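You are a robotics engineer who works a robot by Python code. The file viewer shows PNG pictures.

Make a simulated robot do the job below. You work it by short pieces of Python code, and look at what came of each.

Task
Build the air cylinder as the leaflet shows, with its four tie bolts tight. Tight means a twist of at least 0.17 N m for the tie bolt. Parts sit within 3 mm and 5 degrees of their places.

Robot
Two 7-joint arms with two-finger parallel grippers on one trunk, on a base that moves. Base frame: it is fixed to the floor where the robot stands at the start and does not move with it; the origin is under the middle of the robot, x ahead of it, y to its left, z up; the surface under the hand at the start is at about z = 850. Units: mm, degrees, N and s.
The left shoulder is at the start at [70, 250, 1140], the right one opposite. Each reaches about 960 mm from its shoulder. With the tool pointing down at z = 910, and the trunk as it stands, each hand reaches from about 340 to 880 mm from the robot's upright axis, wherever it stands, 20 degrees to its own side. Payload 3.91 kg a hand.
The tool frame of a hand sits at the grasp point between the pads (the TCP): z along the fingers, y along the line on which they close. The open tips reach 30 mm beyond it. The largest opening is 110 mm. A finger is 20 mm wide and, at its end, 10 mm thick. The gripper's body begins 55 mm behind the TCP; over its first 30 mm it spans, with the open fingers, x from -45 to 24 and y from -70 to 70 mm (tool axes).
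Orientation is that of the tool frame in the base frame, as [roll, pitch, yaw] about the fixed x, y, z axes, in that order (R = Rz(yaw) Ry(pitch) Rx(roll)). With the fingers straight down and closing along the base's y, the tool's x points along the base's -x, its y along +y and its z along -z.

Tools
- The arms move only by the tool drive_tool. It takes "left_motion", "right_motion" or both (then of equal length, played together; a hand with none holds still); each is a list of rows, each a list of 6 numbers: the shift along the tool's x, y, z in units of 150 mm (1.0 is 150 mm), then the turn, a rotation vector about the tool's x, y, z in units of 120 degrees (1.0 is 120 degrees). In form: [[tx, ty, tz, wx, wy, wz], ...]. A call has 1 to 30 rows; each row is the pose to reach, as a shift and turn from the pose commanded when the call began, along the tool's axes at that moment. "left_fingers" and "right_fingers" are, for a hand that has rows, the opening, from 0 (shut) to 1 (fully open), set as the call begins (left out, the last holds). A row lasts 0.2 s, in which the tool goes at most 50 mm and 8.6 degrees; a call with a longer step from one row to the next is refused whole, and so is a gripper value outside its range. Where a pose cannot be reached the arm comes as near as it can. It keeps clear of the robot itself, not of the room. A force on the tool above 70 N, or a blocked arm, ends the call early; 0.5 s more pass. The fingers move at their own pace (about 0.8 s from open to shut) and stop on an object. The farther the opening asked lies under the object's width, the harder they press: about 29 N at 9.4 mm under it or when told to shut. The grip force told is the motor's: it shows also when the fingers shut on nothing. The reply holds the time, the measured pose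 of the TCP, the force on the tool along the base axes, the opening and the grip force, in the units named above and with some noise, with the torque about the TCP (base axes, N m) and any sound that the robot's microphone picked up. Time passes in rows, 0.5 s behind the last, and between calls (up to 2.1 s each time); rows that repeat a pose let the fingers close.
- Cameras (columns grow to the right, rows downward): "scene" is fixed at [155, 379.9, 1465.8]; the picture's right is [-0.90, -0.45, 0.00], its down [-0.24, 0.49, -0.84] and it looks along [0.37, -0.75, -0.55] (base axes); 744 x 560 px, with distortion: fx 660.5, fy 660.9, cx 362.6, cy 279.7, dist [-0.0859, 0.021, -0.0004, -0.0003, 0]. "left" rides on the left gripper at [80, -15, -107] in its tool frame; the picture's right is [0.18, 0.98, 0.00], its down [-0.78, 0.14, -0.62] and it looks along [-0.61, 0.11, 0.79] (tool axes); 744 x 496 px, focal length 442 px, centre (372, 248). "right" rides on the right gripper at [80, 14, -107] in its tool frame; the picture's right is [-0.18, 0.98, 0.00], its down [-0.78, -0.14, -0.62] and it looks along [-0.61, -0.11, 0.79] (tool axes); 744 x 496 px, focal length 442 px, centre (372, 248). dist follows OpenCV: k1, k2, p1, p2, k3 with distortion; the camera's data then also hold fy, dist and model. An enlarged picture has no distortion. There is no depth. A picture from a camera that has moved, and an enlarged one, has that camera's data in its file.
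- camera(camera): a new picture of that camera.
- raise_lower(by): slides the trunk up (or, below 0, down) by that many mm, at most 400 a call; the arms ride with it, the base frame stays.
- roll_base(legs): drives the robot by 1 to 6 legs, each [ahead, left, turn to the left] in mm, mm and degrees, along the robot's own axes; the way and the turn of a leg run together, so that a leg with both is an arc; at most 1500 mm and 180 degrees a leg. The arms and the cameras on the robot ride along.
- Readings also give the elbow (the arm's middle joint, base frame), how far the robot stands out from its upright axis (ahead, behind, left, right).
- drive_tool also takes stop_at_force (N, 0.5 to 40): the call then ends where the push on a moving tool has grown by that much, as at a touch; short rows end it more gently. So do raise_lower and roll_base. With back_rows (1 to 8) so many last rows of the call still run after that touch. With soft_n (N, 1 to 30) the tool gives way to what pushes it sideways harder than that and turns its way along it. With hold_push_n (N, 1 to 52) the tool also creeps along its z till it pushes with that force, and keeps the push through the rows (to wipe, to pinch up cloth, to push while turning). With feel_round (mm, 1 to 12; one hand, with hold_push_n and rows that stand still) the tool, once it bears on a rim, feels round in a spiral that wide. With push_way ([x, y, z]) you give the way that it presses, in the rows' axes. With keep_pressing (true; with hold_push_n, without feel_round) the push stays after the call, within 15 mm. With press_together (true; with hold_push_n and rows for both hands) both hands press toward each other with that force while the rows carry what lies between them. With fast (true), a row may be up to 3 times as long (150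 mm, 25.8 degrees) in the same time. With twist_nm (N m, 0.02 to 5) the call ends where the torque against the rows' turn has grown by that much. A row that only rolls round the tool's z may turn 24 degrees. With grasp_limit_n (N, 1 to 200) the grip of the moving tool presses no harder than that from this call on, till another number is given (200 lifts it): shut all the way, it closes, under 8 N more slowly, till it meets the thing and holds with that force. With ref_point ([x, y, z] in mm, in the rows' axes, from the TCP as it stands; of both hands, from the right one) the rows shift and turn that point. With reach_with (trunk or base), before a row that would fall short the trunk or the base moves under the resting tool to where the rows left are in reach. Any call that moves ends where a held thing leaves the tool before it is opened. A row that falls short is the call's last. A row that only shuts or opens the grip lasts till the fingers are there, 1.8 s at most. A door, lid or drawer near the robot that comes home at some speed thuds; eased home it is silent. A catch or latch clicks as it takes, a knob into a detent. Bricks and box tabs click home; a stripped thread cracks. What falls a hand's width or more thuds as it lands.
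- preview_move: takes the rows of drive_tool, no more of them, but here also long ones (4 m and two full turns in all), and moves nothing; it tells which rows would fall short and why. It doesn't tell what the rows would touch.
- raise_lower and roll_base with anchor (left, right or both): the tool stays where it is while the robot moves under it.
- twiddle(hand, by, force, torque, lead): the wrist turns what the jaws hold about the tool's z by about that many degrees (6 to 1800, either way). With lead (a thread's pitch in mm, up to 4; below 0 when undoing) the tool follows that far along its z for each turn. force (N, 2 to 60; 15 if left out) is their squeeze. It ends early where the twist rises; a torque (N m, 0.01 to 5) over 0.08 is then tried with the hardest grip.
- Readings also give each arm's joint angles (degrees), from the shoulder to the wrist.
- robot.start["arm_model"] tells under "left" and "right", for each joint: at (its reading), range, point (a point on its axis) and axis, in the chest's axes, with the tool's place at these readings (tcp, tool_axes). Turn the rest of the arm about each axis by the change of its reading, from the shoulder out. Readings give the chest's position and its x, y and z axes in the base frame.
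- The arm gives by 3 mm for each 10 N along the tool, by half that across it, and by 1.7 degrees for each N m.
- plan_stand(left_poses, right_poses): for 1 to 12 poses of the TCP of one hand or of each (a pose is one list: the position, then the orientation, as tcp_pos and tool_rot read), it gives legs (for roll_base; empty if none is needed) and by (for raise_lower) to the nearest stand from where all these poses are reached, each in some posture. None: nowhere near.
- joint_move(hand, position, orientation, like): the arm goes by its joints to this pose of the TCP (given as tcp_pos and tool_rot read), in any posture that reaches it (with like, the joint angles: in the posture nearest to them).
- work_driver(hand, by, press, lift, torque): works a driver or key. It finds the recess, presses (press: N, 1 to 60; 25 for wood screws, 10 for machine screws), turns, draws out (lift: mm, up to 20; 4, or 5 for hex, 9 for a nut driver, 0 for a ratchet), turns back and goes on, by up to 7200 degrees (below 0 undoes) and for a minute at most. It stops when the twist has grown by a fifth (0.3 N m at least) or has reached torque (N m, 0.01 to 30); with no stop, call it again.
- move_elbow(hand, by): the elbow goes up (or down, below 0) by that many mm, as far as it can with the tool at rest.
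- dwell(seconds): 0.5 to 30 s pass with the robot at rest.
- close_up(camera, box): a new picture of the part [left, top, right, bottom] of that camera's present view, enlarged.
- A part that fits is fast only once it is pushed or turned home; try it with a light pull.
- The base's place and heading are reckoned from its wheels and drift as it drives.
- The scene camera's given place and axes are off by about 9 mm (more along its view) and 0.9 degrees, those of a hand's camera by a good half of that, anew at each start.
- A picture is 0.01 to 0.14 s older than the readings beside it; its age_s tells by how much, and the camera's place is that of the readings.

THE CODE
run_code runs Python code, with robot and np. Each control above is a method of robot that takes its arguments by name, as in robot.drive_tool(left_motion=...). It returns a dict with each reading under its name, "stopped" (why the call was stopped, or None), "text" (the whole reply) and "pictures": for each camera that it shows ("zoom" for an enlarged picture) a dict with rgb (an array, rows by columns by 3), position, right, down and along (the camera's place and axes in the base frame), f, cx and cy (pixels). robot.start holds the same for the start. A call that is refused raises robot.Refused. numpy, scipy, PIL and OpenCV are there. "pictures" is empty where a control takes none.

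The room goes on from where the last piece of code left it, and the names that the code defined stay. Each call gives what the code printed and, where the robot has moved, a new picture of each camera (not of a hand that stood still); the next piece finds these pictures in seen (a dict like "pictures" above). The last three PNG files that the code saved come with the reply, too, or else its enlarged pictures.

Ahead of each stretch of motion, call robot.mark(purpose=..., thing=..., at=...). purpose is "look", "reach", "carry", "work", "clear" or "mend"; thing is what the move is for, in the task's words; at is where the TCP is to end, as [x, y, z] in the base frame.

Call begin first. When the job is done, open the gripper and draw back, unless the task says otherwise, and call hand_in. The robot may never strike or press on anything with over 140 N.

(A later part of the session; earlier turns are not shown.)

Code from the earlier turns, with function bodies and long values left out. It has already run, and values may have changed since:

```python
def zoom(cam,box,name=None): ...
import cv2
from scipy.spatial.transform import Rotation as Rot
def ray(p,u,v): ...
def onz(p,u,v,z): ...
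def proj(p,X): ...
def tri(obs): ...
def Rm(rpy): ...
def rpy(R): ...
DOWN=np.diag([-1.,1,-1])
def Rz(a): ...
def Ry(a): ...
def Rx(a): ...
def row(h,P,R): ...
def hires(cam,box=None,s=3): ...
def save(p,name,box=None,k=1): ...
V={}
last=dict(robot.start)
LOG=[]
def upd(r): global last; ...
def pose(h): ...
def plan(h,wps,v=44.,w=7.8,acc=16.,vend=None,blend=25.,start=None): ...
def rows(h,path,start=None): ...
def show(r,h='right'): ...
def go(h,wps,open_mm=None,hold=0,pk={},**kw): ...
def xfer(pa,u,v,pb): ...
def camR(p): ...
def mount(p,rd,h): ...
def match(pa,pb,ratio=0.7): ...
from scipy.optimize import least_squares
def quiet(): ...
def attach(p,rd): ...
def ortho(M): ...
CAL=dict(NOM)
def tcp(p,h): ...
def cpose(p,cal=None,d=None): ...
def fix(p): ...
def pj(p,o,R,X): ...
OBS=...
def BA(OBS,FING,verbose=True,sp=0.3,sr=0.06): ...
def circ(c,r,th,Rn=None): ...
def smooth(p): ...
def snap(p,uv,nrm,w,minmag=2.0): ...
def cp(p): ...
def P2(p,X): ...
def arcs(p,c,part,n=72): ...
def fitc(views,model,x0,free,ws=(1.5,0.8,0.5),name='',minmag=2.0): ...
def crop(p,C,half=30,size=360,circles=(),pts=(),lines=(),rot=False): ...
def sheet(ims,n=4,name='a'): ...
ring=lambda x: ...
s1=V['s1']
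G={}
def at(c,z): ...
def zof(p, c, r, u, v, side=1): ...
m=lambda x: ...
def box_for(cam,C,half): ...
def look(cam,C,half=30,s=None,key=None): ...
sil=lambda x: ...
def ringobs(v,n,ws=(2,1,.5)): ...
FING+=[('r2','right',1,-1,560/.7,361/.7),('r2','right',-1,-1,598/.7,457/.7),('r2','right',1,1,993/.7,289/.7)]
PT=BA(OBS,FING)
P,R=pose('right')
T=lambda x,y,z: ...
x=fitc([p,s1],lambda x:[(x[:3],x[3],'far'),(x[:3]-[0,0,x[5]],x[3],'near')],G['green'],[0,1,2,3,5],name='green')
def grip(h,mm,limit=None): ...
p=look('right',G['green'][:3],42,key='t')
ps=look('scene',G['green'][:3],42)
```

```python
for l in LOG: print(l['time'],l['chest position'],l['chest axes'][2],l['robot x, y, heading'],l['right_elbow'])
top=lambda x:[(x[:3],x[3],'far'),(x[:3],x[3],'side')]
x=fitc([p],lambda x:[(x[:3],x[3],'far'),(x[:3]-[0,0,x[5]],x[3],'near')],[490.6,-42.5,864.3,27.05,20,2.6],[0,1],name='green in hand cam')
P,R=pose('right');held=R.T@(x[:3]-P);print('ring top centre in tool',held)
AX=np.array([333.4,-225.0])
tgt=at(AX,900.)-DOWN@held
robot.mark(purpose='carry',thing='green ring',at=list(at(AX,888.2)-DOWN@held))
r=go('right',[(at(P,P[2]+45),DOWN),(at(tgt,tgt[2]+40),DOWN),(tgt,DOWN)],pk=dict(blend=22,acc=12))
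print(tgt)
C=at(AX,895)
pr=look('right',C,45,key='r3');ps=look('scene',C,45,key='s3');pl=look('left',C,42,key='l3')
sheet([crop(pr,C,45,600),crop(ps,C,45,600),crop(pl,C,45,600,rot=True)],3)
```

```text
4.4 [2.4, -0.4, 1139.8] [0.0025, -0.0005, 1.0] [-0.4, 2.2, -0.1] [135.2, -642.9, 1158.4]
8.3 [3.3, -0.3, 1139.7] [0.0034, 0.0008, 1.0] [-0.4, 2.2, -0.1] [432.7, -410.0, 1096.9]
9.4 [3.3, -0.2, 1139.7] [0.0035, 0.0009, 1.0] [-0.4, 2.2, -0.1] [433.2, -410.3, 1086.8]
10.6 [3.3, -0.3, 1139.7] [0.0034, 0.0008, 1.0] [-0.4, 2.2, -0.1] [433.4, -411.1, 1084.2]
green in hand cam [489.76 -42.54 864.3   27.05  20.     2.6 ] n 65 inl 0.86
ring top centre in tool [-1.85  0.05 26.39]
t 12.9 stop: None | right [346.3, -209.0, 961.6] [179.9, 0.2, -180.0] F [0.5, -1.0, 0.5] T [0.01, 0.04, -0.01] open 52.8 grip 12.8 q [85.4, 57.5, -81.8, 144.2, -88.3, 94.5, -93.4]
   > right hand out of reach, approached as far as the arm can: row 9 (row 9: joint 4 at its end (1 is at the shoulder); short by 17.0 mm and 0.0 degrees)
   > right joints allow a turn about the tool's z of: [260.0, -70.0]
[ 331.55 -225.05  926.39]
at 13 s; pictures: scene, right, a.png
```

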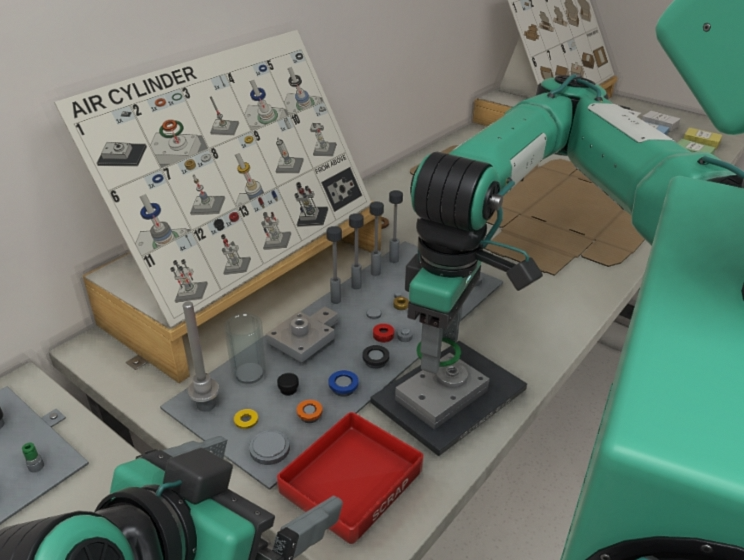

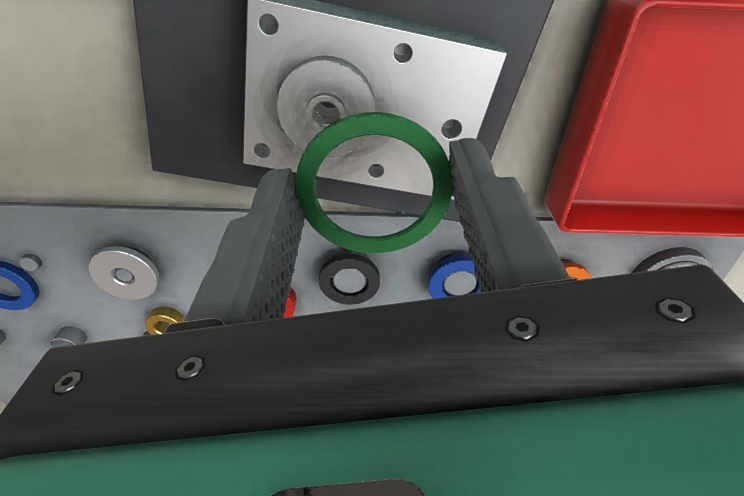

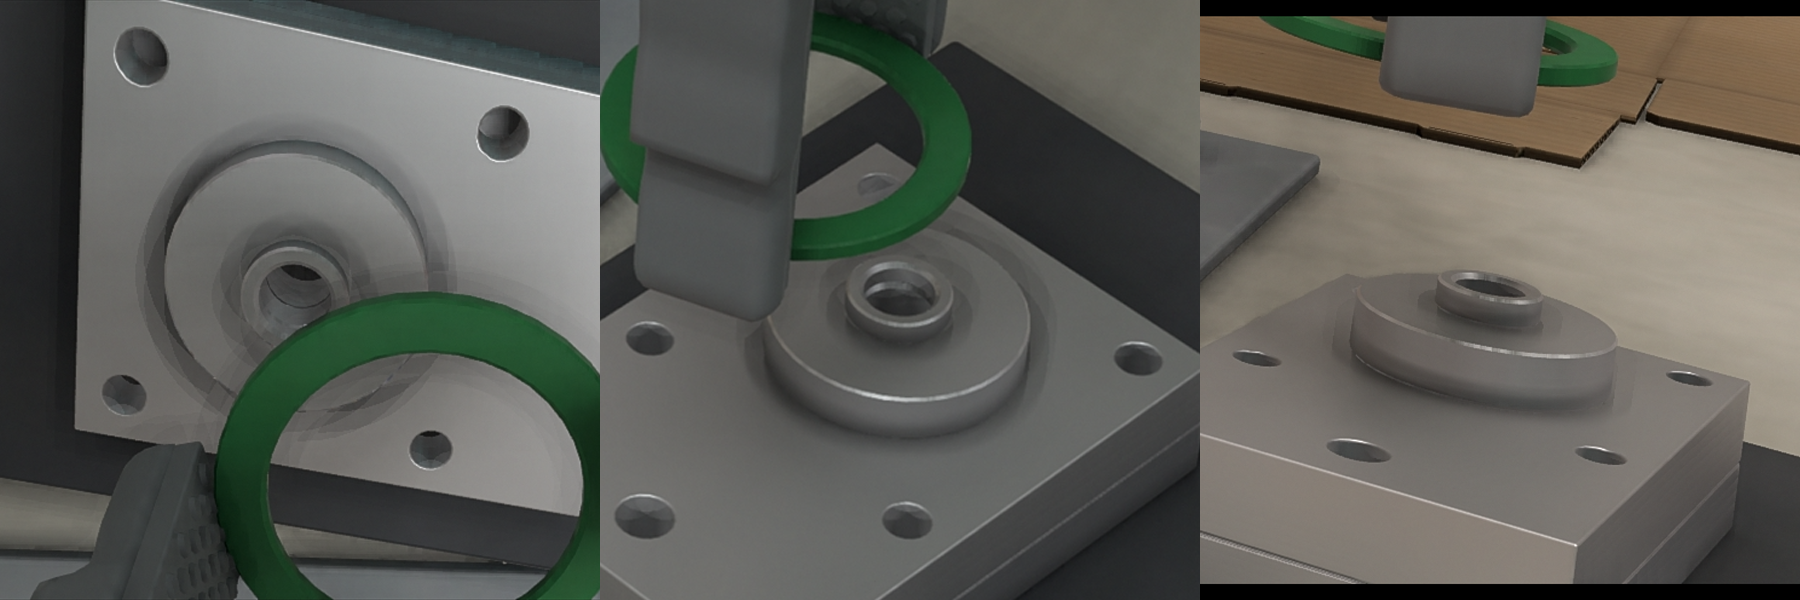

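```python
AM=robot.start['arm_model']
def fk(h,q,full=False):
    m=AM[h];R=np.eye(3);t=np.zeros(3);pts=[];axs=[]
    for i in range(7):
        p=np.array(m['point'][i]);a=np.array(m['axis'][i]);a=a/np.linalg.norm(a)
        pts.append(R@p+t);axs.append(R@a)
        Ri=Rot.from_rotvec(a*np.radians(q[i]-m['at'][i])).as_matrix()
        t=R@(p-Ri@p)+t;R=R@Ri
    P=R@np.array(m['tcp'])+t;Rt=R@np.array(m['tool_axes']).T
    return (P,Rt,np.array(pts),np.array(axs)) if full else (P,Rt)
for l in LOG[1:]:
    P,Rt=fk('right',l['right_joint angles']);Rc=np.array(l['chest axes']).T
    print(Rc@P+l['chest position']-l['right_tcp_pos'])
rng=np.array(AM['right']['range'])
def ik(P,R,chest,q0,h='right'):
    def res(q):
        p,Rt=fk(h,q)
        mg=np.minimum(q-rng[:,0],rng[:,1]-q);mg[6]=100
        return np.r_[p+chest-P,Rot.from_matrix(ortho(Rt)@R.T).as_rotvec(degrees=True)*3,0.02*np.maximum(25-mg,0),0.002*(q-q0)[:3]]
    s=least_squares(res,q0);q=s.x;return q,np.minimum(q-rng[:,0],rng[:,1]-q)[:6]
def lean(az,th):
    """hand leans towards azimuth az by th; camera (tool +x) on the upper side"""
    return Rz(az)@Ry(th)@DOWN
def TP(c,R,a=0,b=3): return np.array(c,float)-R@np.array([a,0,30-b])
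Rl=lean(-120,26)
tests={'ax low':((333,-225,915),DOWN),'ax high':((333,-225,1145),DOWN),'boltC hi':((300,-240,1145),DOWN),'boltC lo':((300,-240,1020),DOWN),'rod':((602,-66,1040),DOWN),'bolt4':((534,-487,1050),DOWN),
'tilt lo':(TP((333,-225,906),Rl),Rl),'tilt hi':(TP((333,-225,1050),Rl),Rl),'yellow':(TP((542,-68,856),Rl),Rl),'blue2':(TP((420,-462,856),Rl),Rl),'port':(TP((353,-175,900),lean(68,22)),lean(68,22))}
q0=np.array([85,45,-80,125,-88,94,-93.])
for dx,dy,dz in [(-100,0,0),(-140,0,0),(-140,0,80),(-140,50,80),(-120,0,130)]:
    ch=np.array([3+dx,dy,1139.7+dz]);o=[]
    for n,(P,R) in tests.items():
        q,mg=ik(np.array(P,float),R,ch,q0);o.append('%s q%d:%.0f(q4 %.0f)'%(n,mg.argmin()+1,mg.min(),q[3]))
    print((dx,dy,dz),' | '.join(o))
```

```text
[-5.02  1.05  3.08]
[-3.17  0.6   3.1 ]
[-2.84  0.26  3.11]
[-2.02  0.96  1.67]
(-100, 0, 0) ax low q4:15(q4 129) | ax high q4:23(q4 121) | boltC hi q4:18(q4 126) | boltC lo q4:10(q4 134) | rod q6:24(q4 67) | bolt4 q6:24(q4 79) | tilt lo q4:8(q4 136) | tilt hi q4:10(q4 134) | yellow q4:47(q4 97) | blue2 q4:40(q4 104) | port q6:24(q4 116)
(-140, 0, 0) ax low q4:21(q4 123) | ax high q6:24(q4 115) | boltC hi q6:24(q4 120) | boltC lo q4:17(q4 127) | rod q6:24(q4 55) | bolt4 q6:24(q4 69) | tilt lo q4:14(q4 130) | tilt hi q4:16(q4 128) | yellow q6:53(q4 88) | blue2 q4:47(q4 97) | port q6:24(q4 109)
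(-140, 0, 80) ax low q4:24(q4 120) | ax high q4:24(q4 120) | boltC hi q4:18(q4 126) | boltC lo q4:15(q4 129) | rod q6:25(q4 57) | bolt4 q6:25(q4 71) | tilt lo q4:17(q4 127) | tilt hi q4:14(q4 130) | yellow q2:54(q4 84) | blue2 q4:51(q4 93) | port q6:24(q4 107)
(-140, 50, 80) ax low q4:24(q4 120) | ax high q6:24(q4 120) | boltC hi q4:19(q4 125) | boltC lo q4:16(q4 128) | rod q6:25(q4 60) | bolt4 q6:24(q4 65) | tilt lo q4:19(q4 125) | tilt hi q4:16(q4 128) | yellow q4:58(q4 86) | blue2 q3:55(q4 87) | port q6:24(q4 109)
(-120, 0, 130) ax low q4:24(q4 120) | ax high q4:19(q4 125) | boltC hi q4:13(q4 131) | boltC lo q4:13(q4 131) | rod q6:25(q4 63) | bolt4 q6:25(q4 76) | tilt lo q4:17(q4 127) | tilt hi q4:11(q4 133) | yellow q2:54(q4 85) | blue2 q4:51(q4 93) | port q6:25(q4 107)
at 13 s; pictures: none, as the robot has not moved
```

```python
V['r3w']=fix(attach(hires('right',[0,0,744,330],3),last))
PT['hD']=PT['hA']+PT['hC']-PT['hB']
HR={'hA':3.3,'hB':3.3,'hC':3.3,'hD':3.3,'port':4.1}
def holeobs(v,n,r,ws=(1.5,.8,.4),rec=True):
    p=V[v];x=fitc([p],lambda x:[(x[:3],x[3],'all')],list(PT[n])+[r],[0,1,3],ws=ws)
    if rec: OBS.setdefault(v,{})[n]=tuple(P2(p,x[:3])[0])
    return x
ims=[]
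for v in ('r3w','s1'):
    for n in HR:
        x=holeobs(v,n,HR[n]);print(v,n,x[:3]-PT[n],x[3].round(2));ims.append(crop(V[v],x[:3],7,200,circles=[(x[:3],x[3])]))
sheet(ims,5)
for n in ('black','washer'): print(n,ringobs('r3w',n)-G[n])
PT=BA(OBS,FING)
for n in list(HR)+['boss']: print(n,PT[n])
```

```text
r3w hA [-0.79 -0.33  0.  ] 3.63
r3w hB [-1.1  -0.23  0.  ] 3.75
r3w hC [-1.03 -0.35  0.  ] 3.63
r3w hD [-0.72 -0.42  0.  ] 3.61
r3w port [-0.91  0.01  0.  ] 4.48
s1 hA [-0.03  0.22  0.  ] 3.53
s1 hB [-0.05  0.35  0.  ] 3.5
s1 hC [0.02 0.43 0.  ] 3.49
s1 hD [0.07 0.23 0.  ] 3.48
s1 port [-0.06  0.4   0.  ] 4.31
black [ 0.22 -0.2   0.    0.    0.    0.  ]
washer [ 0.07 -0.73  0.    0.    0.    0.  ]
scene [-0.59  0.03 -8.88 -1.02 -0.27 -0.39] sd [1.18 0.82 1.18 0.08 0.08 0.06]
right [-6.54 -2.05 -0.37  0.78  0.32 -0.11] sd [0.4  0.34 0.61 0.13 0.11 0.06]
left [ 1.25  1.72 -5.82 -0.34  0.19  0.11] sd [0.4  0.34 0.52 0.08 0.08 0.08]
finger [-0.3   1.01  0.31]
s1 rms 0.7 d None {'ccC': array([-1.05, -3.58])}
r0 rms 0.78 d [ 0.12  0.02  0.55 -0.   -0.    0.04] {'bolt1': array([0.28, 3.02])}
l1 rms 0.92 d [ 0.02 -0.09 -0.09  0.   -0.01  0.01] {'black': array([-0.05,  2.6 ]), 'ccB': array([-3.98, -0.82])}
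l0 rms 0.2 d [ 0.06 -0.1   0.03 -0.   -0.01 -0.  ] {}
r2 rms 0.41 d [-0.56  0.1  -0.18 -0.    0.01 -0.01] {}
r3w rms 0.36 d [ 0.39  0.07 -0.13  0.02  0.01 -0.02] {}
('r0', 'right', 1, -1) [-1.62 -0.64]
('r0', 'right', -1, -1) [-0.23  0.36]
('r0', 'right', 1, 1) [-0.9  -0.14]
('r0', 'right', -1, 1) [-1.1  -1.11]
('l0', 'left', 1, -1) [-1.19  0.52]
('l0', 'left', 1, 1) [2.96 0.52]
('l0', 'left', -1, 1) [-0.58 -0.62]
('s0_rf', 'right', -1, -1) [-1.25 -2.8 ]
('s0_rf', 'right', 1, -1) [-2.68 -2.79]
('s0_lf', 'left', -1, -1) [-0.17 -0.23]
('s0_lf', 'left', 1, -1) [1.68 4.38]
('r2', 'right', 1, -1) [ 4.44 -0.69]
('r2', 'right', -1, -1) [-0.75  0.92]
('r2', 'right', 1, 1) [-0.49  1.12]
hA [ 366.97 -210.52  885.14]
hB [ 318.44 -191.55  885.18]
hC [ 299.49 -240.21  884.99]
hD [ 348.1  -259.18  884.89]
port [ 352.92 -174.93  885.22]
boss [ 333.2  -225.58  896.21]
at 13 s; pictures: a.png
```

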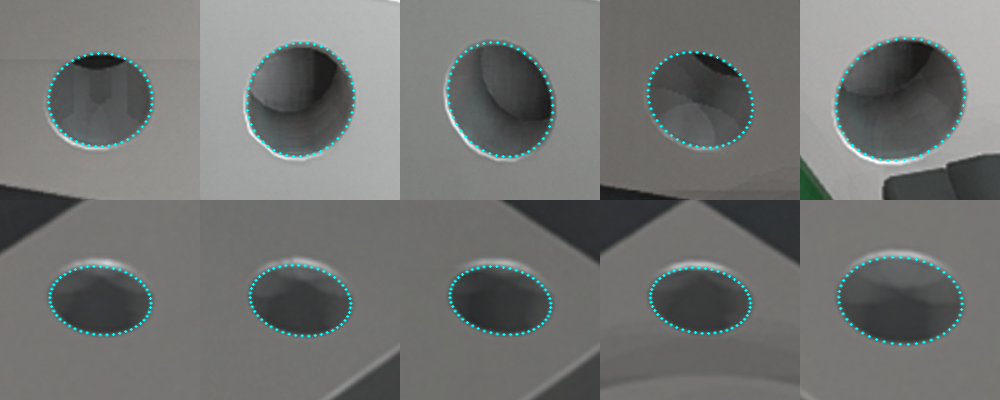

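```python
robot.mark(purpose='carry',thing='green ring',at=[331.5,-225.3,914.5])
r=upd(robot.roll_base(legs=[[-140,0,0]],anchor='both'));print(r['text'])
V['r4']=fix(attach(hires('right',[0,0,744,330],3),last))
V['l4']=fix(attach(hires('left',[250,0,600,180],5),last))
quiet()
```

```text
time: 16.3
left_tcp_pos: [387.3, 116.2, 1025.8]
left_tool_rot: [-179.7, 61.0, 85.6]
left_wrist_force: [1.0, -1.1, 0.3]
left_torque: [-0.03, 0.03, 0.02]
left_opening: 110.1
left_grasp_force: 0.1
left_joint angles: [55.6, 49.2, -48.6, 111.8, 115.4, -64.4, -45.4]
left_elbow: [164.8, 540.3, 996.7]
right_tcp_pos: [350.6, -209.3, 959.7]
right_tool_rot: [179.8, 0.2, -179.9]
right_wrist_force: [-0.8, 0.3, 0.2]
right_torque: [-0.01, 0.0, -0.01]
right_opening: 52.8
right_grasp_force: 12.5
right_joint angles: [85.6, 51.1, -82.5, 121.0, -90.6, 94.7, -110.3]
right_elbow: [199.6, -546.9, 1122.2]
trunk travel left (down, up): [-575.0, 365.0]
robot x, y, heading: [-137.3, -2.2, 0.1]
stands out: [599.0, 290.0, 629.0, 621.0]
chest position: [-133.1, -0.2, 1139.6]
chest axes: [[1.0, 0.0013, -0.004], [-0.0013, 1.0, 0.0], [0.004, 0.0, 1.0]]
at 16 s; pictures: scene, right, q.png
```

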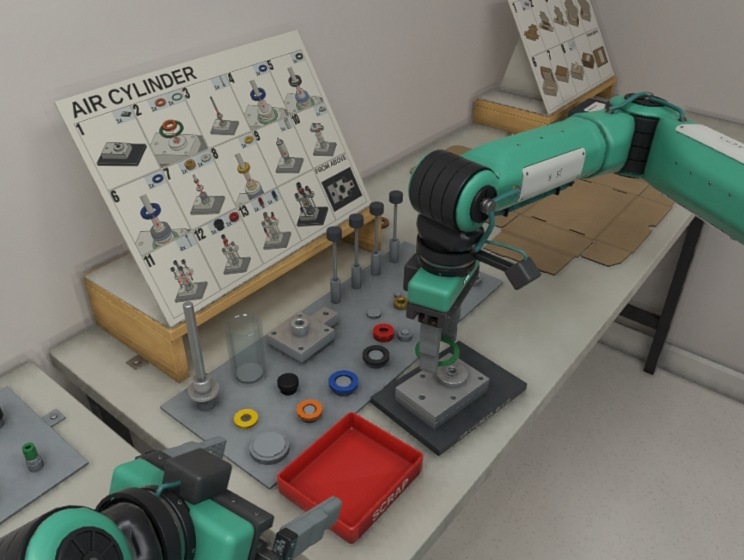

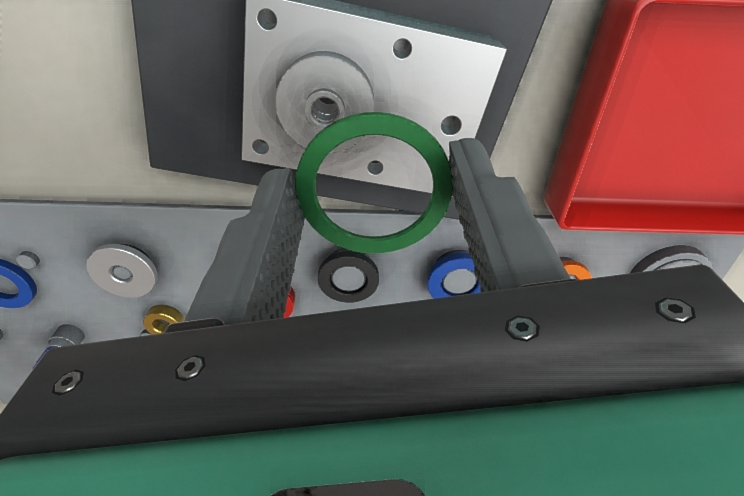

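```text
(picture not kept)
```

```python
Wt=np.zeros(3);Wyaw=0.;W0=np.array([333.,-225,900])
def toworld(rd,h):
    P=np.array(rd[h+'_tcp_pos'],float);R=Rm(rd[h+'_tool_rot'])
    if rd['time']>14: P=Rz(Wyaw)@(P-W0)+W0+Wt;R=Rz(Wyaw)@R
    return P,R
def tcp(p,h): return toworld(p['rd'],h)
def pose(h): return toworld(last,h)
def pnp(p,obs,sp=3,sr=.3):
    X=np.array([a for a,b in obs]);U=np.array([b for a,b in obs])
    s=least_squares(lambda d:np.r_[(pj(p,*cpose(p,None,d),X)-U).ravel()/(0.6*p['f']/1325)**.5,d[:3]/sp,d[3:]/sr],np.zeros(6),loss='soft_l1')
    p['d']=s.x;fix(p);return s.x,np.sqrt(np.mean((P2(p,X)-U)**2))
def shift(pa,pb,X,half=8,search=6):
    """pixel in pb of the static 3D point X, by matching its patch from pa"""
    ua=P2(pa,X)[0];ub=P2(pb,X)[0];ka=pa['f']/((X-pa['position'])@pa['along']);kb=pb['f']/((X-pb['position'])@pb['along'])
    n=int(half*kb);m=n+int(search*kb)
    def cut(p,u,k,n):
        g=cv2.warpAffine(p['rgb'],np.array([[k,0,n-k*u[0]],[0,k,n-k*u[1]]]),(2*n+1,2*n+1),flags=cv2.INTER_CUBIC,borderMode=cv2.BORDER_REPLICATE).astype(np.float32)
        return cv2.GaussianBlur(g,(0,0),1)-cv2.GaussianBlur(g,(0,0),5)
    c=cv2.matchTemplate(cut(pb,ub,1,m),cut(pa,ua,kb/ka,n),cv2.TM_CCOEFF_NORMED)
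    j,i=np.unravel_index(c.argmax(),c.shape)
    if min(i,j)==0 or max(i,j)==len(c)-1: return ub,0
    dx=.5*(c[j,i-1]-c[j,i+1])/(c[j,i-1]-2*c[j,i]+c[j,i+1]);dy=.5*(c[j-1,i]-c[j+1,i])/(c[j-1,i]-2*c[j,i]+c[j+1,i])
    return ub+[i+dx-(m-n),j+dy-(m-n)],c.max()
for va,vb,ns in [('r3w','r4','hA hB hC hD port black washer bcB postb'),('l1','l4','hA hB hC port boss bcB bcC bcA blue1 black orange capB capboss bolt1 redfit')]:
    ob=[]
    for n in ns.split():
        u,c=shift(V[va],V[vb],PT[n])
        if c>.7: ob.append((PT[n],u))
    print(vb,len(ob),pnp(V[vb],ob))
```

```text
r4 7 (array([-2.24,  0.41,  1.73, -0.04, -0.04, -0.01]), np.float64(0.22360833092572166))
l4 14 (array([-2.25, -0.05, -0.7 ,  0.05, -0.02, -0.09]), np.float64(0.4844711552680872))
at 16 s; pictures: none, as the robot has not moved
```

```python
Wt=np.array([-2.4,0.2,0])
for v in ('r4','l4'): V[v]['d'][:3]-=Wt;fix(V[v])
AX=np.mean([PT[n][:2] for n in('hA','hB','hC','hD')],0)
def true(p,h='right'):
    P,R=tcp(p,h);d=p.get('d',np.zeros(6));return P+d[:3],Rot.from_rotvec(d[3:],degrees=True).as_matrix()@R
CM={'right':None}
def go(h,wps,open_mm=None,hold=0,pk={},start=None,check=True,**kw):
    st_=start or pose(h);path=plan(h,wps,start=st_,**pk);rw=rows(h,path,st_);rw+=[rw[-1]]*hold
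    if check and len(rw)>3:
        t=robot.preview_move(**{h+'_motion':rw})['text']
        if 'every row is in reach' not in t: print('NOT MOVED:',t);raise RuntimeError(t)
    a={h+'_motion':rw}
    if open_mm is not None: a[h+'_fingers']=float(np.clip(open_mm/110.,0,1))
    P0,R0_=pose(h)
    r=upd(robot.drive_tool(**a,**kw));show(r,h)
    P1,R1=pose(h);want=path[-1][0]-st_[0]
    print('   rows',len(rw),'moved-asked',P1-P0-want,'rot err',Rot.from_matrix(R1@(R0_@st_[1].T@path[-1][1]).T).as_rotvec(degrees=True))
    return r
tgt=at(AX,899.5)-DOWN@held
r=go('right',[(at(tgt,tgt[2]+18),DOWN),(tgt,DOWN)],start=true(V['r4']),pk=dict(blend=10,acc=8))
C=at(AX,893)
pr=look('right',C,48,key='r5');ps=look('scene',C,45,key='s5');pl=look('left',C,42,key='l5')
pl['d']=V['l4']['d'].copy();fix(pl)
sheet([crop(pr,C,45,600),crop(ps,C,45,600),crop(pl,C,45,600,rot=True)],3)
```

```text
t 18.4 stop: None | right [334.7, -225.7, 926.7] [179.9, -0.3, -179.9] F [-0.2, 0.4, -0.3] T [-0.03, 0.0, -0.01] open 52.8 grip 12.6 q [82.0, 54.4, -84.2, 123.8, -94.4, 92.1, -110.9]
   > right joints allow a turn about the tool's z of: [280.0, -60.0]
   rows 5 moved-asked [1.06 0.12 2.54] rot err [0.06 0.26 0.09]
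at 18 s; pictures: scene, right, a.png
```

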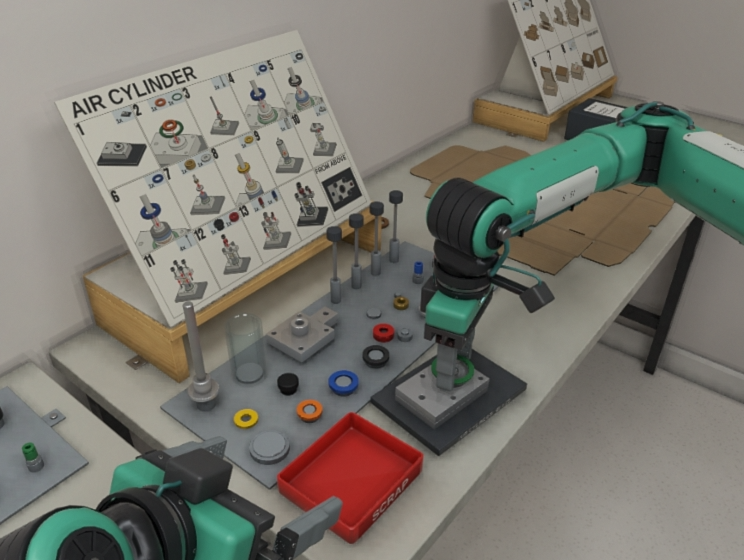

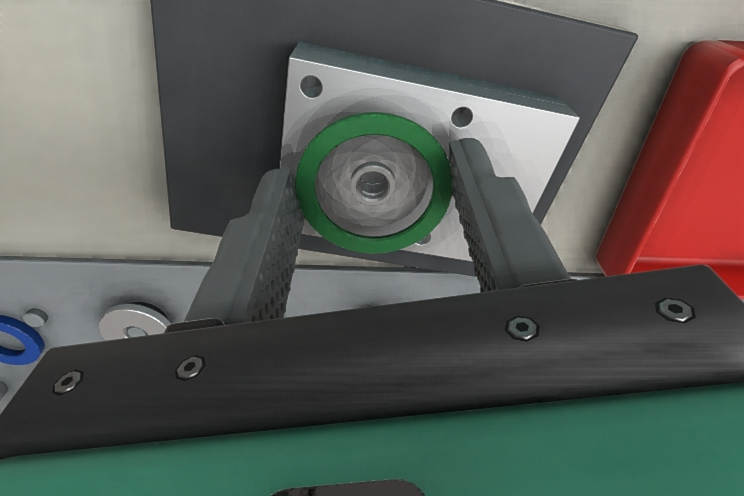

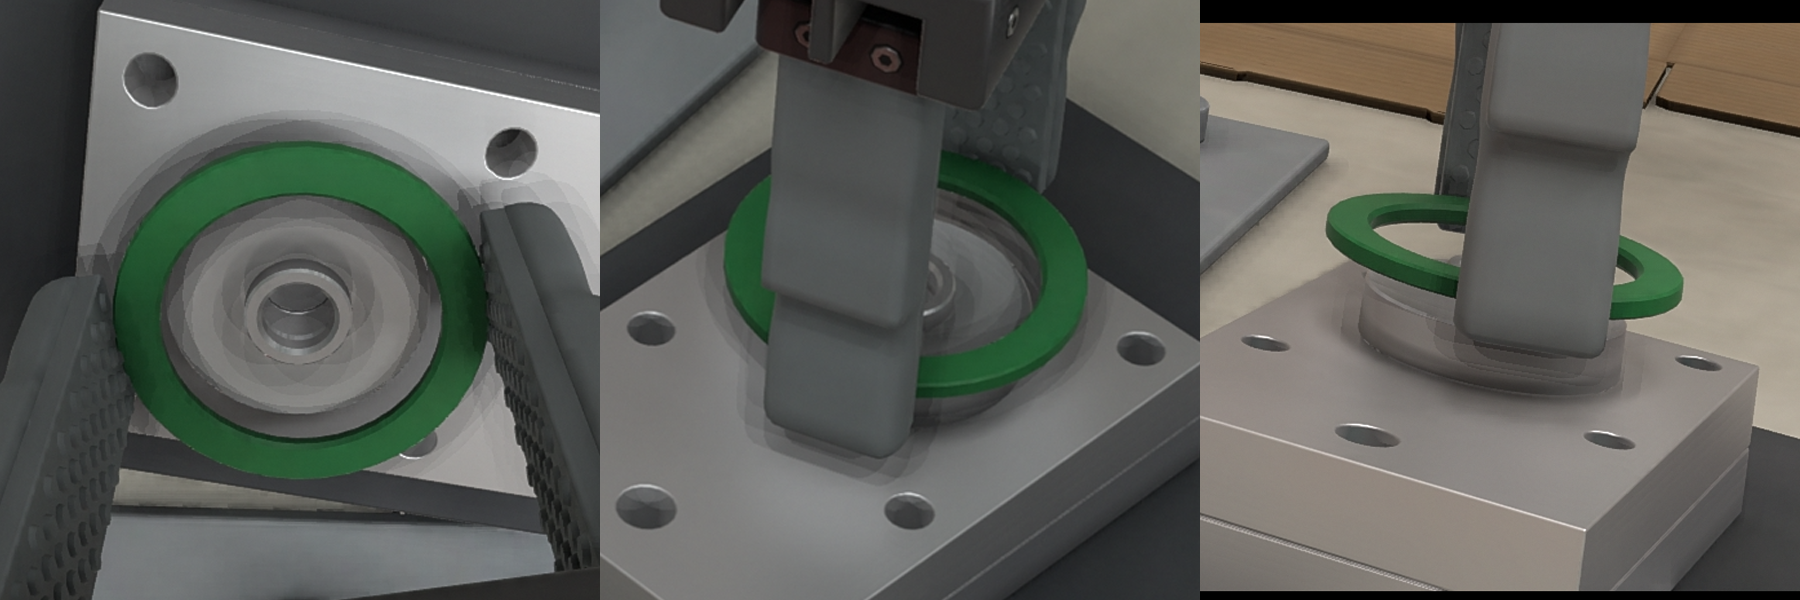

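```python
def reg_left(pl,ns='hA hB hC port bcB bcC',ref='l4',cmin=.75):
    pl['d']=V[ref]['d'].copy();pl['rd']=V[ref]['rd'];fix(pl);ob=[]
    for n in ns.split():
        u,c=shift(V[ref],pl,PT[n],half=6,search=4)
        if c>cmin: ob.append((PT[n],u))
    e=np.median([u-P2(pl,X)[0] for X,u in ob],0);pl['cx']+=e[0];pl['cy']+=e[1]
    print('left reg',len(ob),e,np.std([u-P2(pl,X)[0] for X,u in ob],0))
def reg_right(p,circles,ws=(2,1,.5),sp=1.0,sr=.12,minmag=2.,verbose=True):
    d=np.array(p.get('d',np.zeros(6)))
    for wmm in ws:
        p['d']=d;fix(p);E=[]
        for m in circles:
            c,r,part=m[:3];th=arcs(p,c,part,48) if isinstance(part,str) else np.radians(part)
            X=circ(c,r,th);uv=P2(p,X);tg=P2(p,circ(c,r,th+.01))-uv;tg/=np.linalg.norm(tg,axis=1)[:,None];nr=np.stack([tg[:,1],-tg[:,0]],1)
            ppm=p['f']/((np.array(c)-p['position'])@p['along']);e,ok=snap(p,uv,nr,max(2.5,round(wmm*ppm)),minmag)
            E.append((X[ok],e[ok],nr[ok]/ppm))
        X,e,nr=[np.concatenate([a[i] for a in E]) for i in range(3)]
        def res(d):
            r=((pj(p,*cpose(p,None,d),X)-e)*nr).sum(1)
            return np.r_[np.sign(r)*np.sqrt(np.log1p((r/.15)**2))*.5,d[:3]/sp,d[3:]/sr]
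        d=least_squares(res,d).x
    p['d']=d;fix(p);r=((P2(p,X)-e)*nr).sum(1)
    if verbose: print('right reg',d,'n',len(r),'inl',np.mean(np.abs(r)<.25).round(2))
def tiltR(a,b): return Rot.from_rotvec([a,b,0],degrees=True).as_matrix()
def ringm(x):
    Rn=tiltR(x[6],x[7]);return [(x[:3],x[3],'far',Rn),(x[:3]-Rn[:,2]*x[5],x[3],'near',Rn)]
reg_left(pl)
HOLE=lambda ns:[(PT[n],4.45 if n=='port' else 3.6,'all') for n in ns.split()]
reg_right(pr,HOLE('hB hC')+[(at(AX,893.0),19.9,'far')])
P,R=true(pr);c0=P+R@held;print('predicted',c0)
x=fitc([pr,ps,pl],ringm,list(c0)+[27.05,20,2.6,0,0],[0,1,2,3,5,6,7],name='ring',ws=(1.5,.8,.5))
print('offset',x[:2]-AX)
cs=ringm(x)+[(at(AX,893.0),19.9)]
sheet([crop(pr,C,35,600,circles=cs),crop(ps,C,35,600,circles=cs),crop(pl,C,35,600,circles=cs,rot=True)],3)
```

```text
left reg 6 [ 2.79 -1.18] [0.68 0.16]
right reg [-0.6   0.41 -0.18 -0.02 -0.02  0.03] n 116 inl 0.97
predicted [ 333.42 -225.    900.12]
ring [ 333.14 -225.07  901.     26.9    20.      2.55    0.04    0.13] n 167 inl 0.96
offset [-0.11  0.29]
at 18 s; pictures: a.png
```

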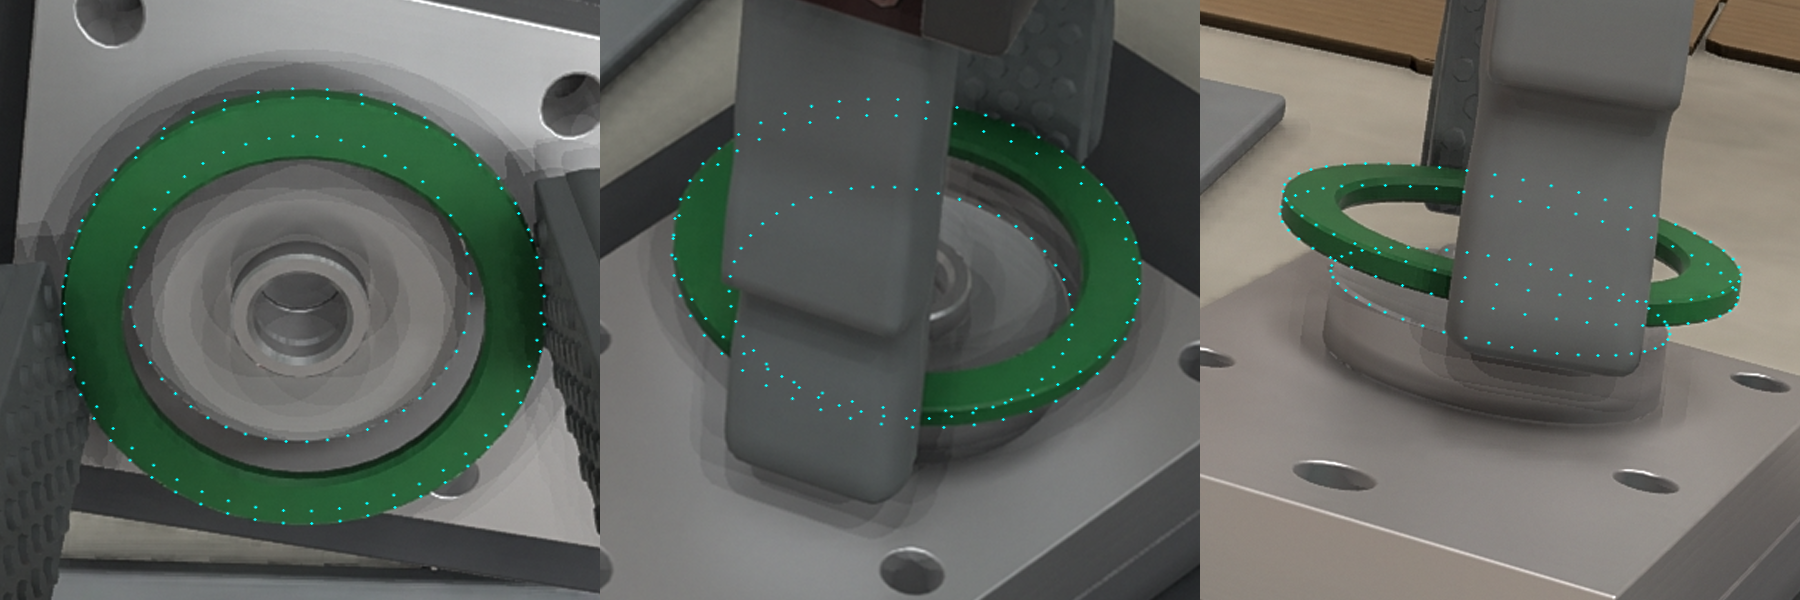

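```python
def nudge(h,dP,step=4.,dR=None,**kw):
    """straight move by dP (world axes) in short rows"""
    P,R=pose(h);dP=np.array(dP,float);n=max(1,int(np.ceil(np.linalg.norm(dP)/step)))
    dR=np.zeros(3) if dR is None else np.array(dR,float)
    rw=[[float(a) for a in list(R.T@dP*(i+1)/n/150)+list(R.T@dR*(i+1)/n/120)] for i in range(n)]
    r=upd(robot.drive_tool(**{h+'_motion':rw},**kw));show(r,h);print('   moved',pose(h)[0]-P,'asked',dP);return r
def lower(h,dxy,dz,first=2.,step=3.,force=3.,**kw):
    """sideways correction within the first mm of a straight descent"""
    P,R=pose(h);zs=[first]+list(np.linspace(first,dz,int(np.ceil((dz-first)/step))+1)[1:])
    rw=[[float(a) for a in list(R.T@np.array([dxy[0],dxy[1],-z])/150)+[0,0,0]] for z in zs]
    r=upd(robot.drive_tool(**{h+'_motion':rw},stop_at_force=force,**kw));show(r,h);print('   moved',pose(h)[0]-P,'asked',dxy,-dz);return r
r=lower('right',AX-x[:2],10.8)
C=at(AX,889)
pr=look('right',C,48);ps=look('scene',C,45);pl=look('left',C,42);reg_left(pl)
sheet([crop(pr,C,40,500),crop(ps,C,40,500),crop(pl,C,40,500,rot=True)],3)
```

```text
t 19.6 stop: None | right [334.7, -224.9, 917.0] [-180.0, -0.2, -179.9] F [0.5, 0.1, 0.3] T [-0.02, -0.02, 0.0] open 52.8 grip 12.7 q [81.0, 54.4, -84.8, 123.8, -95.7, 91.3, -110.9]
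   > right joints allow a turn about the tool's z of: [280.0, -60.0]
   moved [ 0.   0.8 -9.7] asked [ 0.11 -0.29] -10.8
left reg 6 [ 1.65 -1.08] [0.74 0.15]
at 20 s; pictures: scene, right, a.png
```

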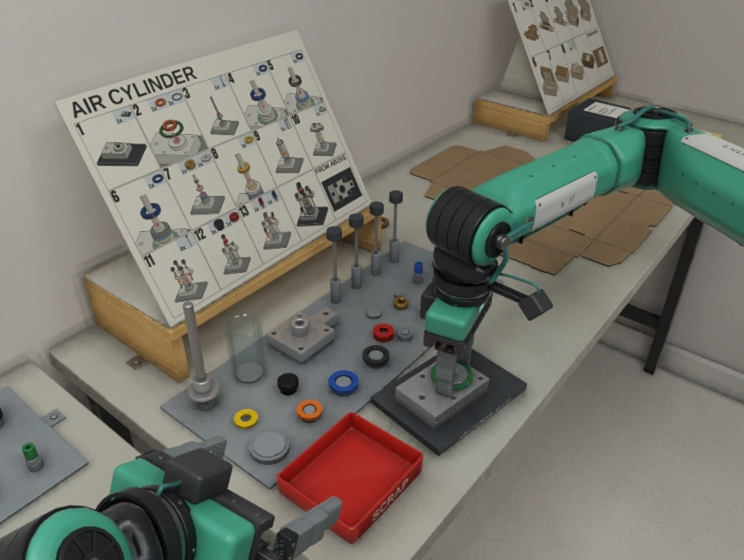

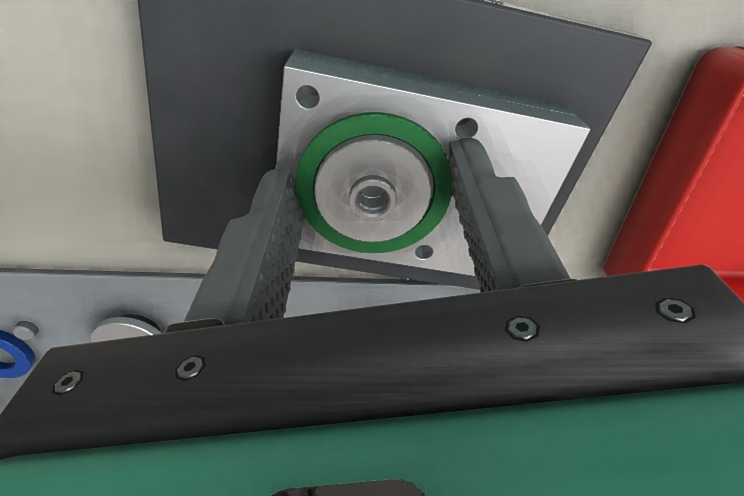

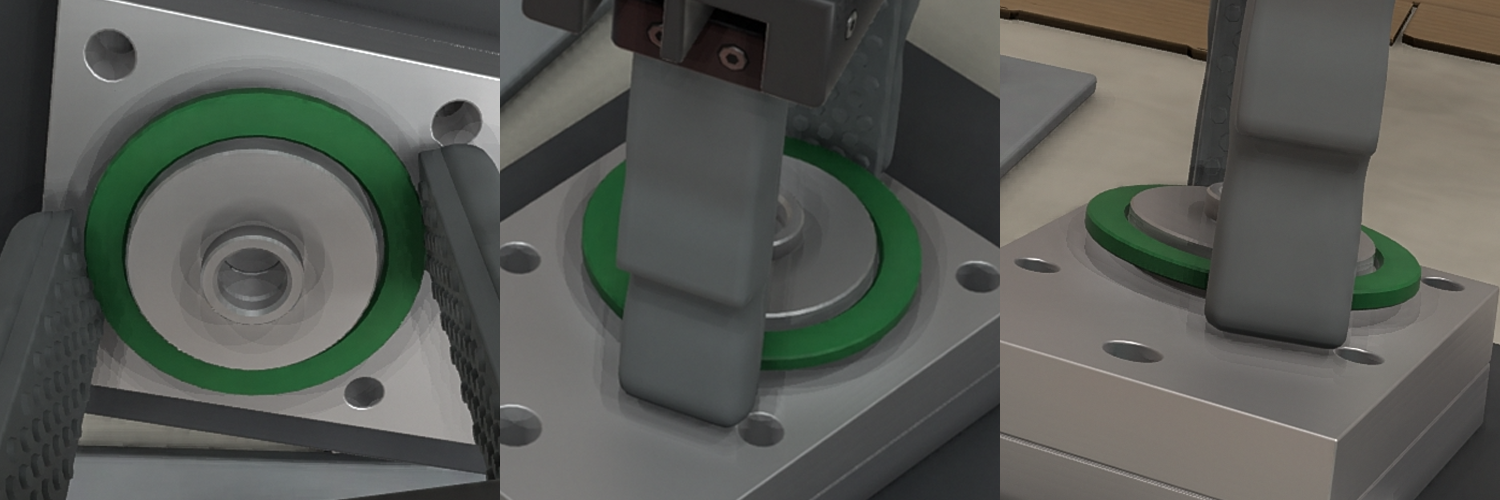

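```python
for n in G: G[n][:3]=PT[n]
robot.mark(purpose='clear',thing='green ring',at=list(pose('right')[0]))
grip('right',60)
o=G['orange'];P,R=pose('right')
robot.mark(purpose='reach',thing='orange ring',at=[o[0],o[1],893.3])
def path_open(): pass
r=go('right',[(at(P,P[2]+35),DOWN),(at(o,945),DOWN),(at(o,910),DOWN)],pk=dict(blend=20,acc=12))
pr=look('right',o[:3],45,key='r6');ps=look('scene',o[:3]+[0,0,10],40);pl=look('left',at(AX,889),42);reg_left(pl)
x=fitc([pr],sil,o,[0,1,2],name='orange from hand',ws=(2.5,1,.5));print(x[:3]-o[:3])
x=fitc([pr],sil,o,[0,1],name='orange from hand',ws=(2.5,1,.5));print(x[:3]-o[:3])
def tips(h='right',P=None,R=None):
    if P is None: P,R=pose(h)
    w=last[h+'_opening']/2+1
    return [P+R@np.array([sx*9.7,sy*w,30.3]) for sx in(-1,1) for sy in(-1,1)]
sheet([crop(pr,o[:3],45,500,circles=sil(x)),crop(ps,o[:3]+[0,0,10],40,500,pts=tips()),crop(pl,at(AX,889),40,500,rot=True)],3)
```

```text
t 20.1 stop: None | right [333.0, -225.0, 916.2] [179.9, -0.2, -179.9] F [-0.2, -0.8, 1.2] T [0.04, 0.03, 0.04] open 59.2 grip 0.0 q [80.9, 54.3, -84.8, 123.8, -95.7, 91.3, -110.8]
   > right joints allow a turn about the tool's z of: [280.0, -60.0]
t 22.6 stop: None | right [478.1, -109.8, 908.9] [-180.0, -0.3, -179.9] F [0.2, 0.1, -0.3] T [-0.03, 0.02, -0.02] open 59.6 grip 0.1 q [82.2, 29.8, -85.3, 92.8, -96.9, 91.3, -117.4]
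   > right joints allow a turn about the tool's z of: [290.0, -50.0]
   rows 10 moved-asked [ 0.36  1.11 -1.1 ] rot err [-0.   0.3  0.1]
left reg 6 [ 2.36 -1.02] [0.2  0.13]
orange from hand [ 477.53 -109.26  861.47   15.81    8.77    4.49] n 68 inl 0.72
[ 2.2   1.46 -5.9 ]
orange from hand [ 475.52 -108.87  867.36   15.81    8.77    4.49] n 59 inl 0.64
[0.18 1.84 0.  ]
at 23 s; pictures: scene, right, a.png
```

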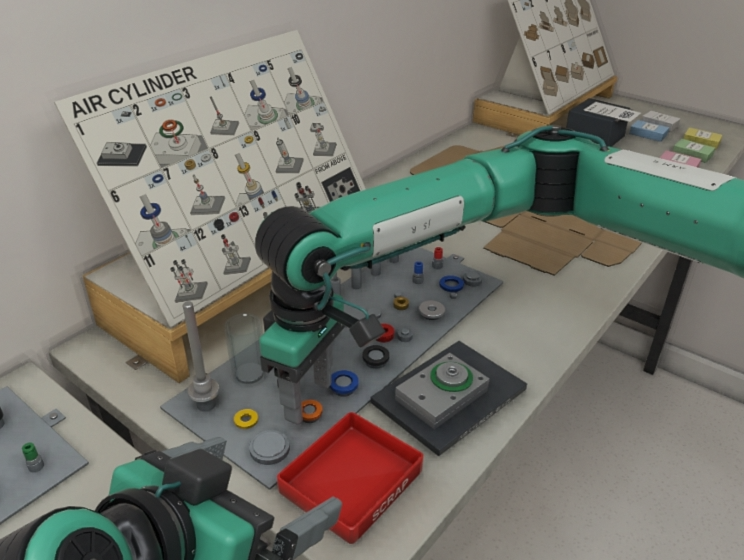

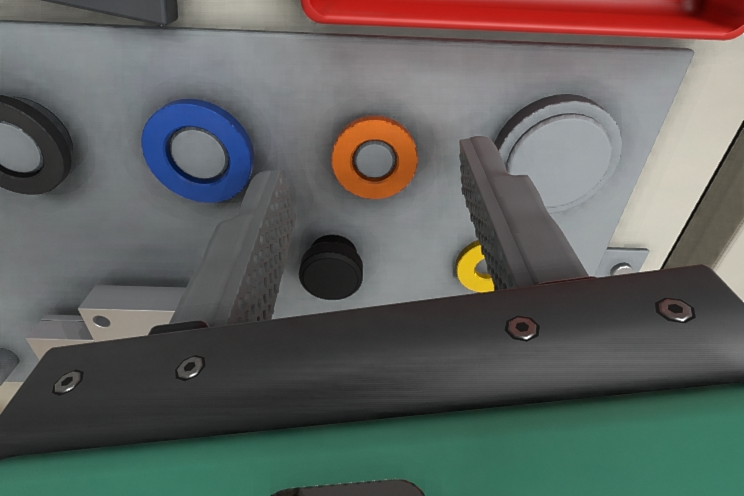

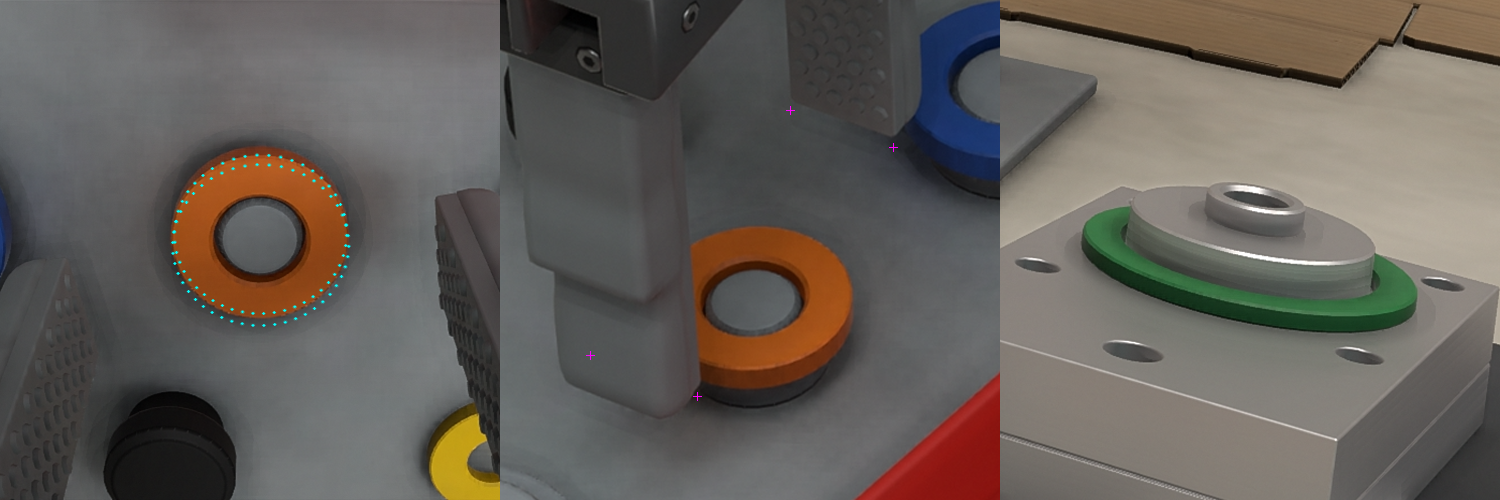

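```python
def edge_pts(p,circles,n=48):
    X=[];N=[]
    for m in circles:
        c,r,part=m[:3];Rn=m[3] if len(m)>3 else None
        th=arcs(p,c,part,n) if isinstance(part,str) else np.radians(part)
        x=circ(c,r,th,Rn);tg=P2(p,circ(c,r,th+.01,Rn))-P2(p,x);tg/=np.linalg.norm(tg,axis=1)[:,None]
        X.append(x);N.append(np.stack([tg[:,1],-tg[:,0]],1))
    return np.concatenate(X),np.concatenate(N)
def coarse(p,circles,rad=4.,clip=40):
    """image shift of the outline that lies best on edges, as a world shift across the view"""
    X,N=edge_pts(p,circles);uv=P2(p,X);C=X.mean(0);ppm=p['f']/((C-p['position'])@p['along']);sm=smooth(p)
    g=np.arange(-rad,rad+.01,.2)*ppm;D=np.stack(np.meshgrid(g,g),-1).reshape(-1,2);h=max(1.5,.2*ppm)
    f=lambda q:cv2.remap(sm,q[...,0].astype(np.float32),q[...,1].astype(np.float32),cv2.INTER_LINEAR,borderMode=cv2.BORDER_REPLICATE)
    q=uv[None]+D[:,None];sc=np.minimum(np.linalg.norm(f(q+h*N)-f(q-h*N),axis=2),clip).mean(1)
    b=D[sc.argmax()]/ppm
    return b[0]*p['right']+b[1]*p['down']
def reg(p,circles,rad=4.,**kw):
    s=coarse(p,circles,rad);d=np.array(p.get('d',np.zeros(6)));d[:3]-=s;p['d']=d;fix(p)
    reg_right(p,circles,ws=(.7,.4),**kw)
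cs=sil(G['orange'])+sil(G['blue1'])
pr.pop('d',None);fix(pr);reg(pr,cs)
print(true(pr)[0],rpy(true(pr)[1]))
sheet([crop(pr,o[:3]+[0,-25,0],60,700,circles=cs),crop(ps,o[:3]+[0,0,10],40,700,pts=tips('right',*true(pr)))],2)
```

```text
right reg [ 0.96 -1.92  0.85 -0.03 -0.01 -0.04] n 74 inl 0.97
[ 476.66 -111.52  909.75] [-179.97   -0.29 -179.94]
at 23 s; pictures: a.png
```

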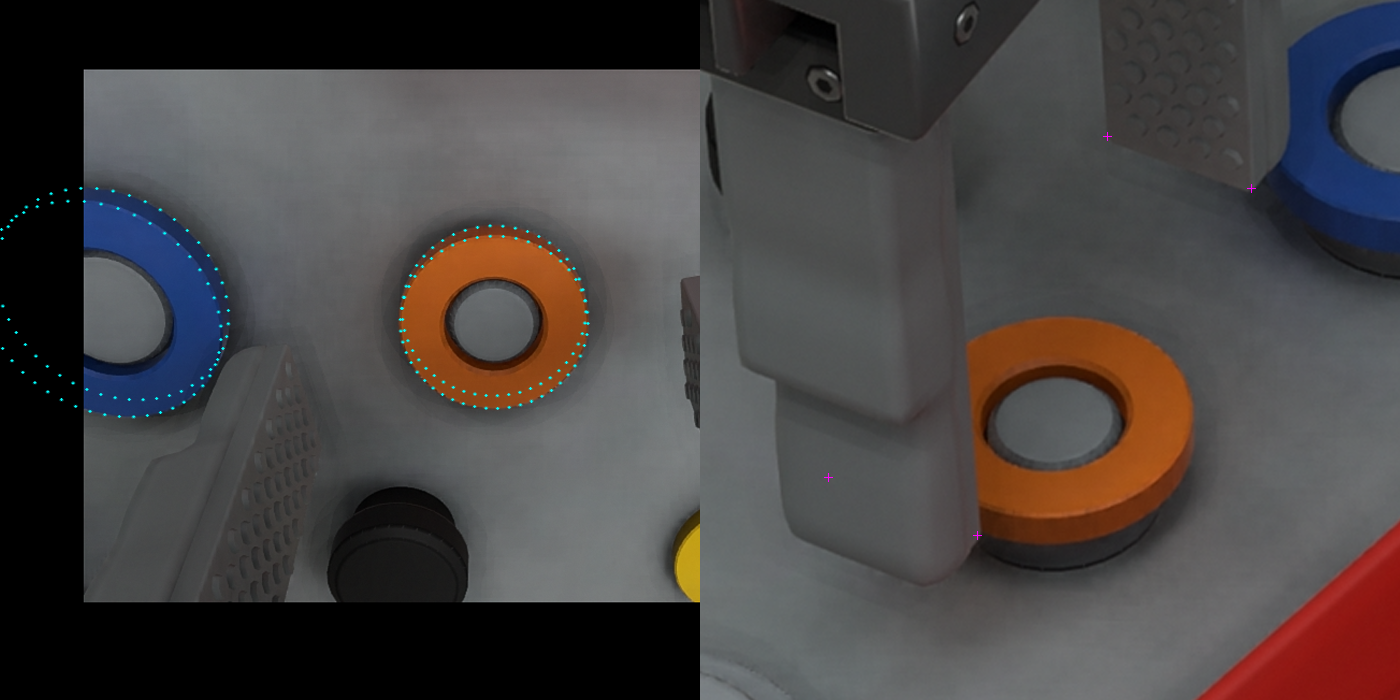

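```python
st_=true(pr)
r=go('right',[(at(o,893.0),st_[1])],open_mm=44,start=st_,pk=dict(acc=7))
r=grip('right',0,14)
pr=look('right',o[:3],40,key='r7');ps=look('scene',o[:3],30)
reg(pr,sil(G['orange']));P,R=true(pr);held=R.T@(o[:3]-P);print(P,'held',held)
sheet([crop(pr,o[:3],30,500,circles=sil(o)),crop(ps,o[:3],30,500,pts=tips('right',P,R))],2)
```

```text
t 23.4 stop: None | right [477.5, -108.5, 892.9] [-179.7, 0.0, -179.9] F [-0.4, 1.0, -0.3] T [-0.05, -0.06, -0.02] open 44.6 grip 0.0 q [80.9, 29.7, -86.1, 92.8, -98.2, 89.8, -117.2]
   > right joints allow a turn about the tool's z of: [300.0, -50.0]
   rows 3 moved-asked [0.72 0.49 0.75] rot err [-0.3 -0.3  0. ]
t 24.4 stop: None | right [477.6, -108.5, 893.3] [-179.9, 0.2, -179.8] F [-0.4, -0.5, 0.1] T [0.0, 0.01, -0.01] open 30.9 grip 14.3 q [80.9, 29.8, -86.0, 92.9, -98.3, 89.7, -117.2]
   > right joints allow a turn about the tool's z of: [300.0, -50.0]
right reg [-0.46 -2.56 -2.14 -0.02  0.02 -0.  ] n 45 inl 0.84
[ 474.74 -110.86  891.16] held [-0.52  0.19 23.8 ]
at 24 s; pictures: scene, right, a.png
```

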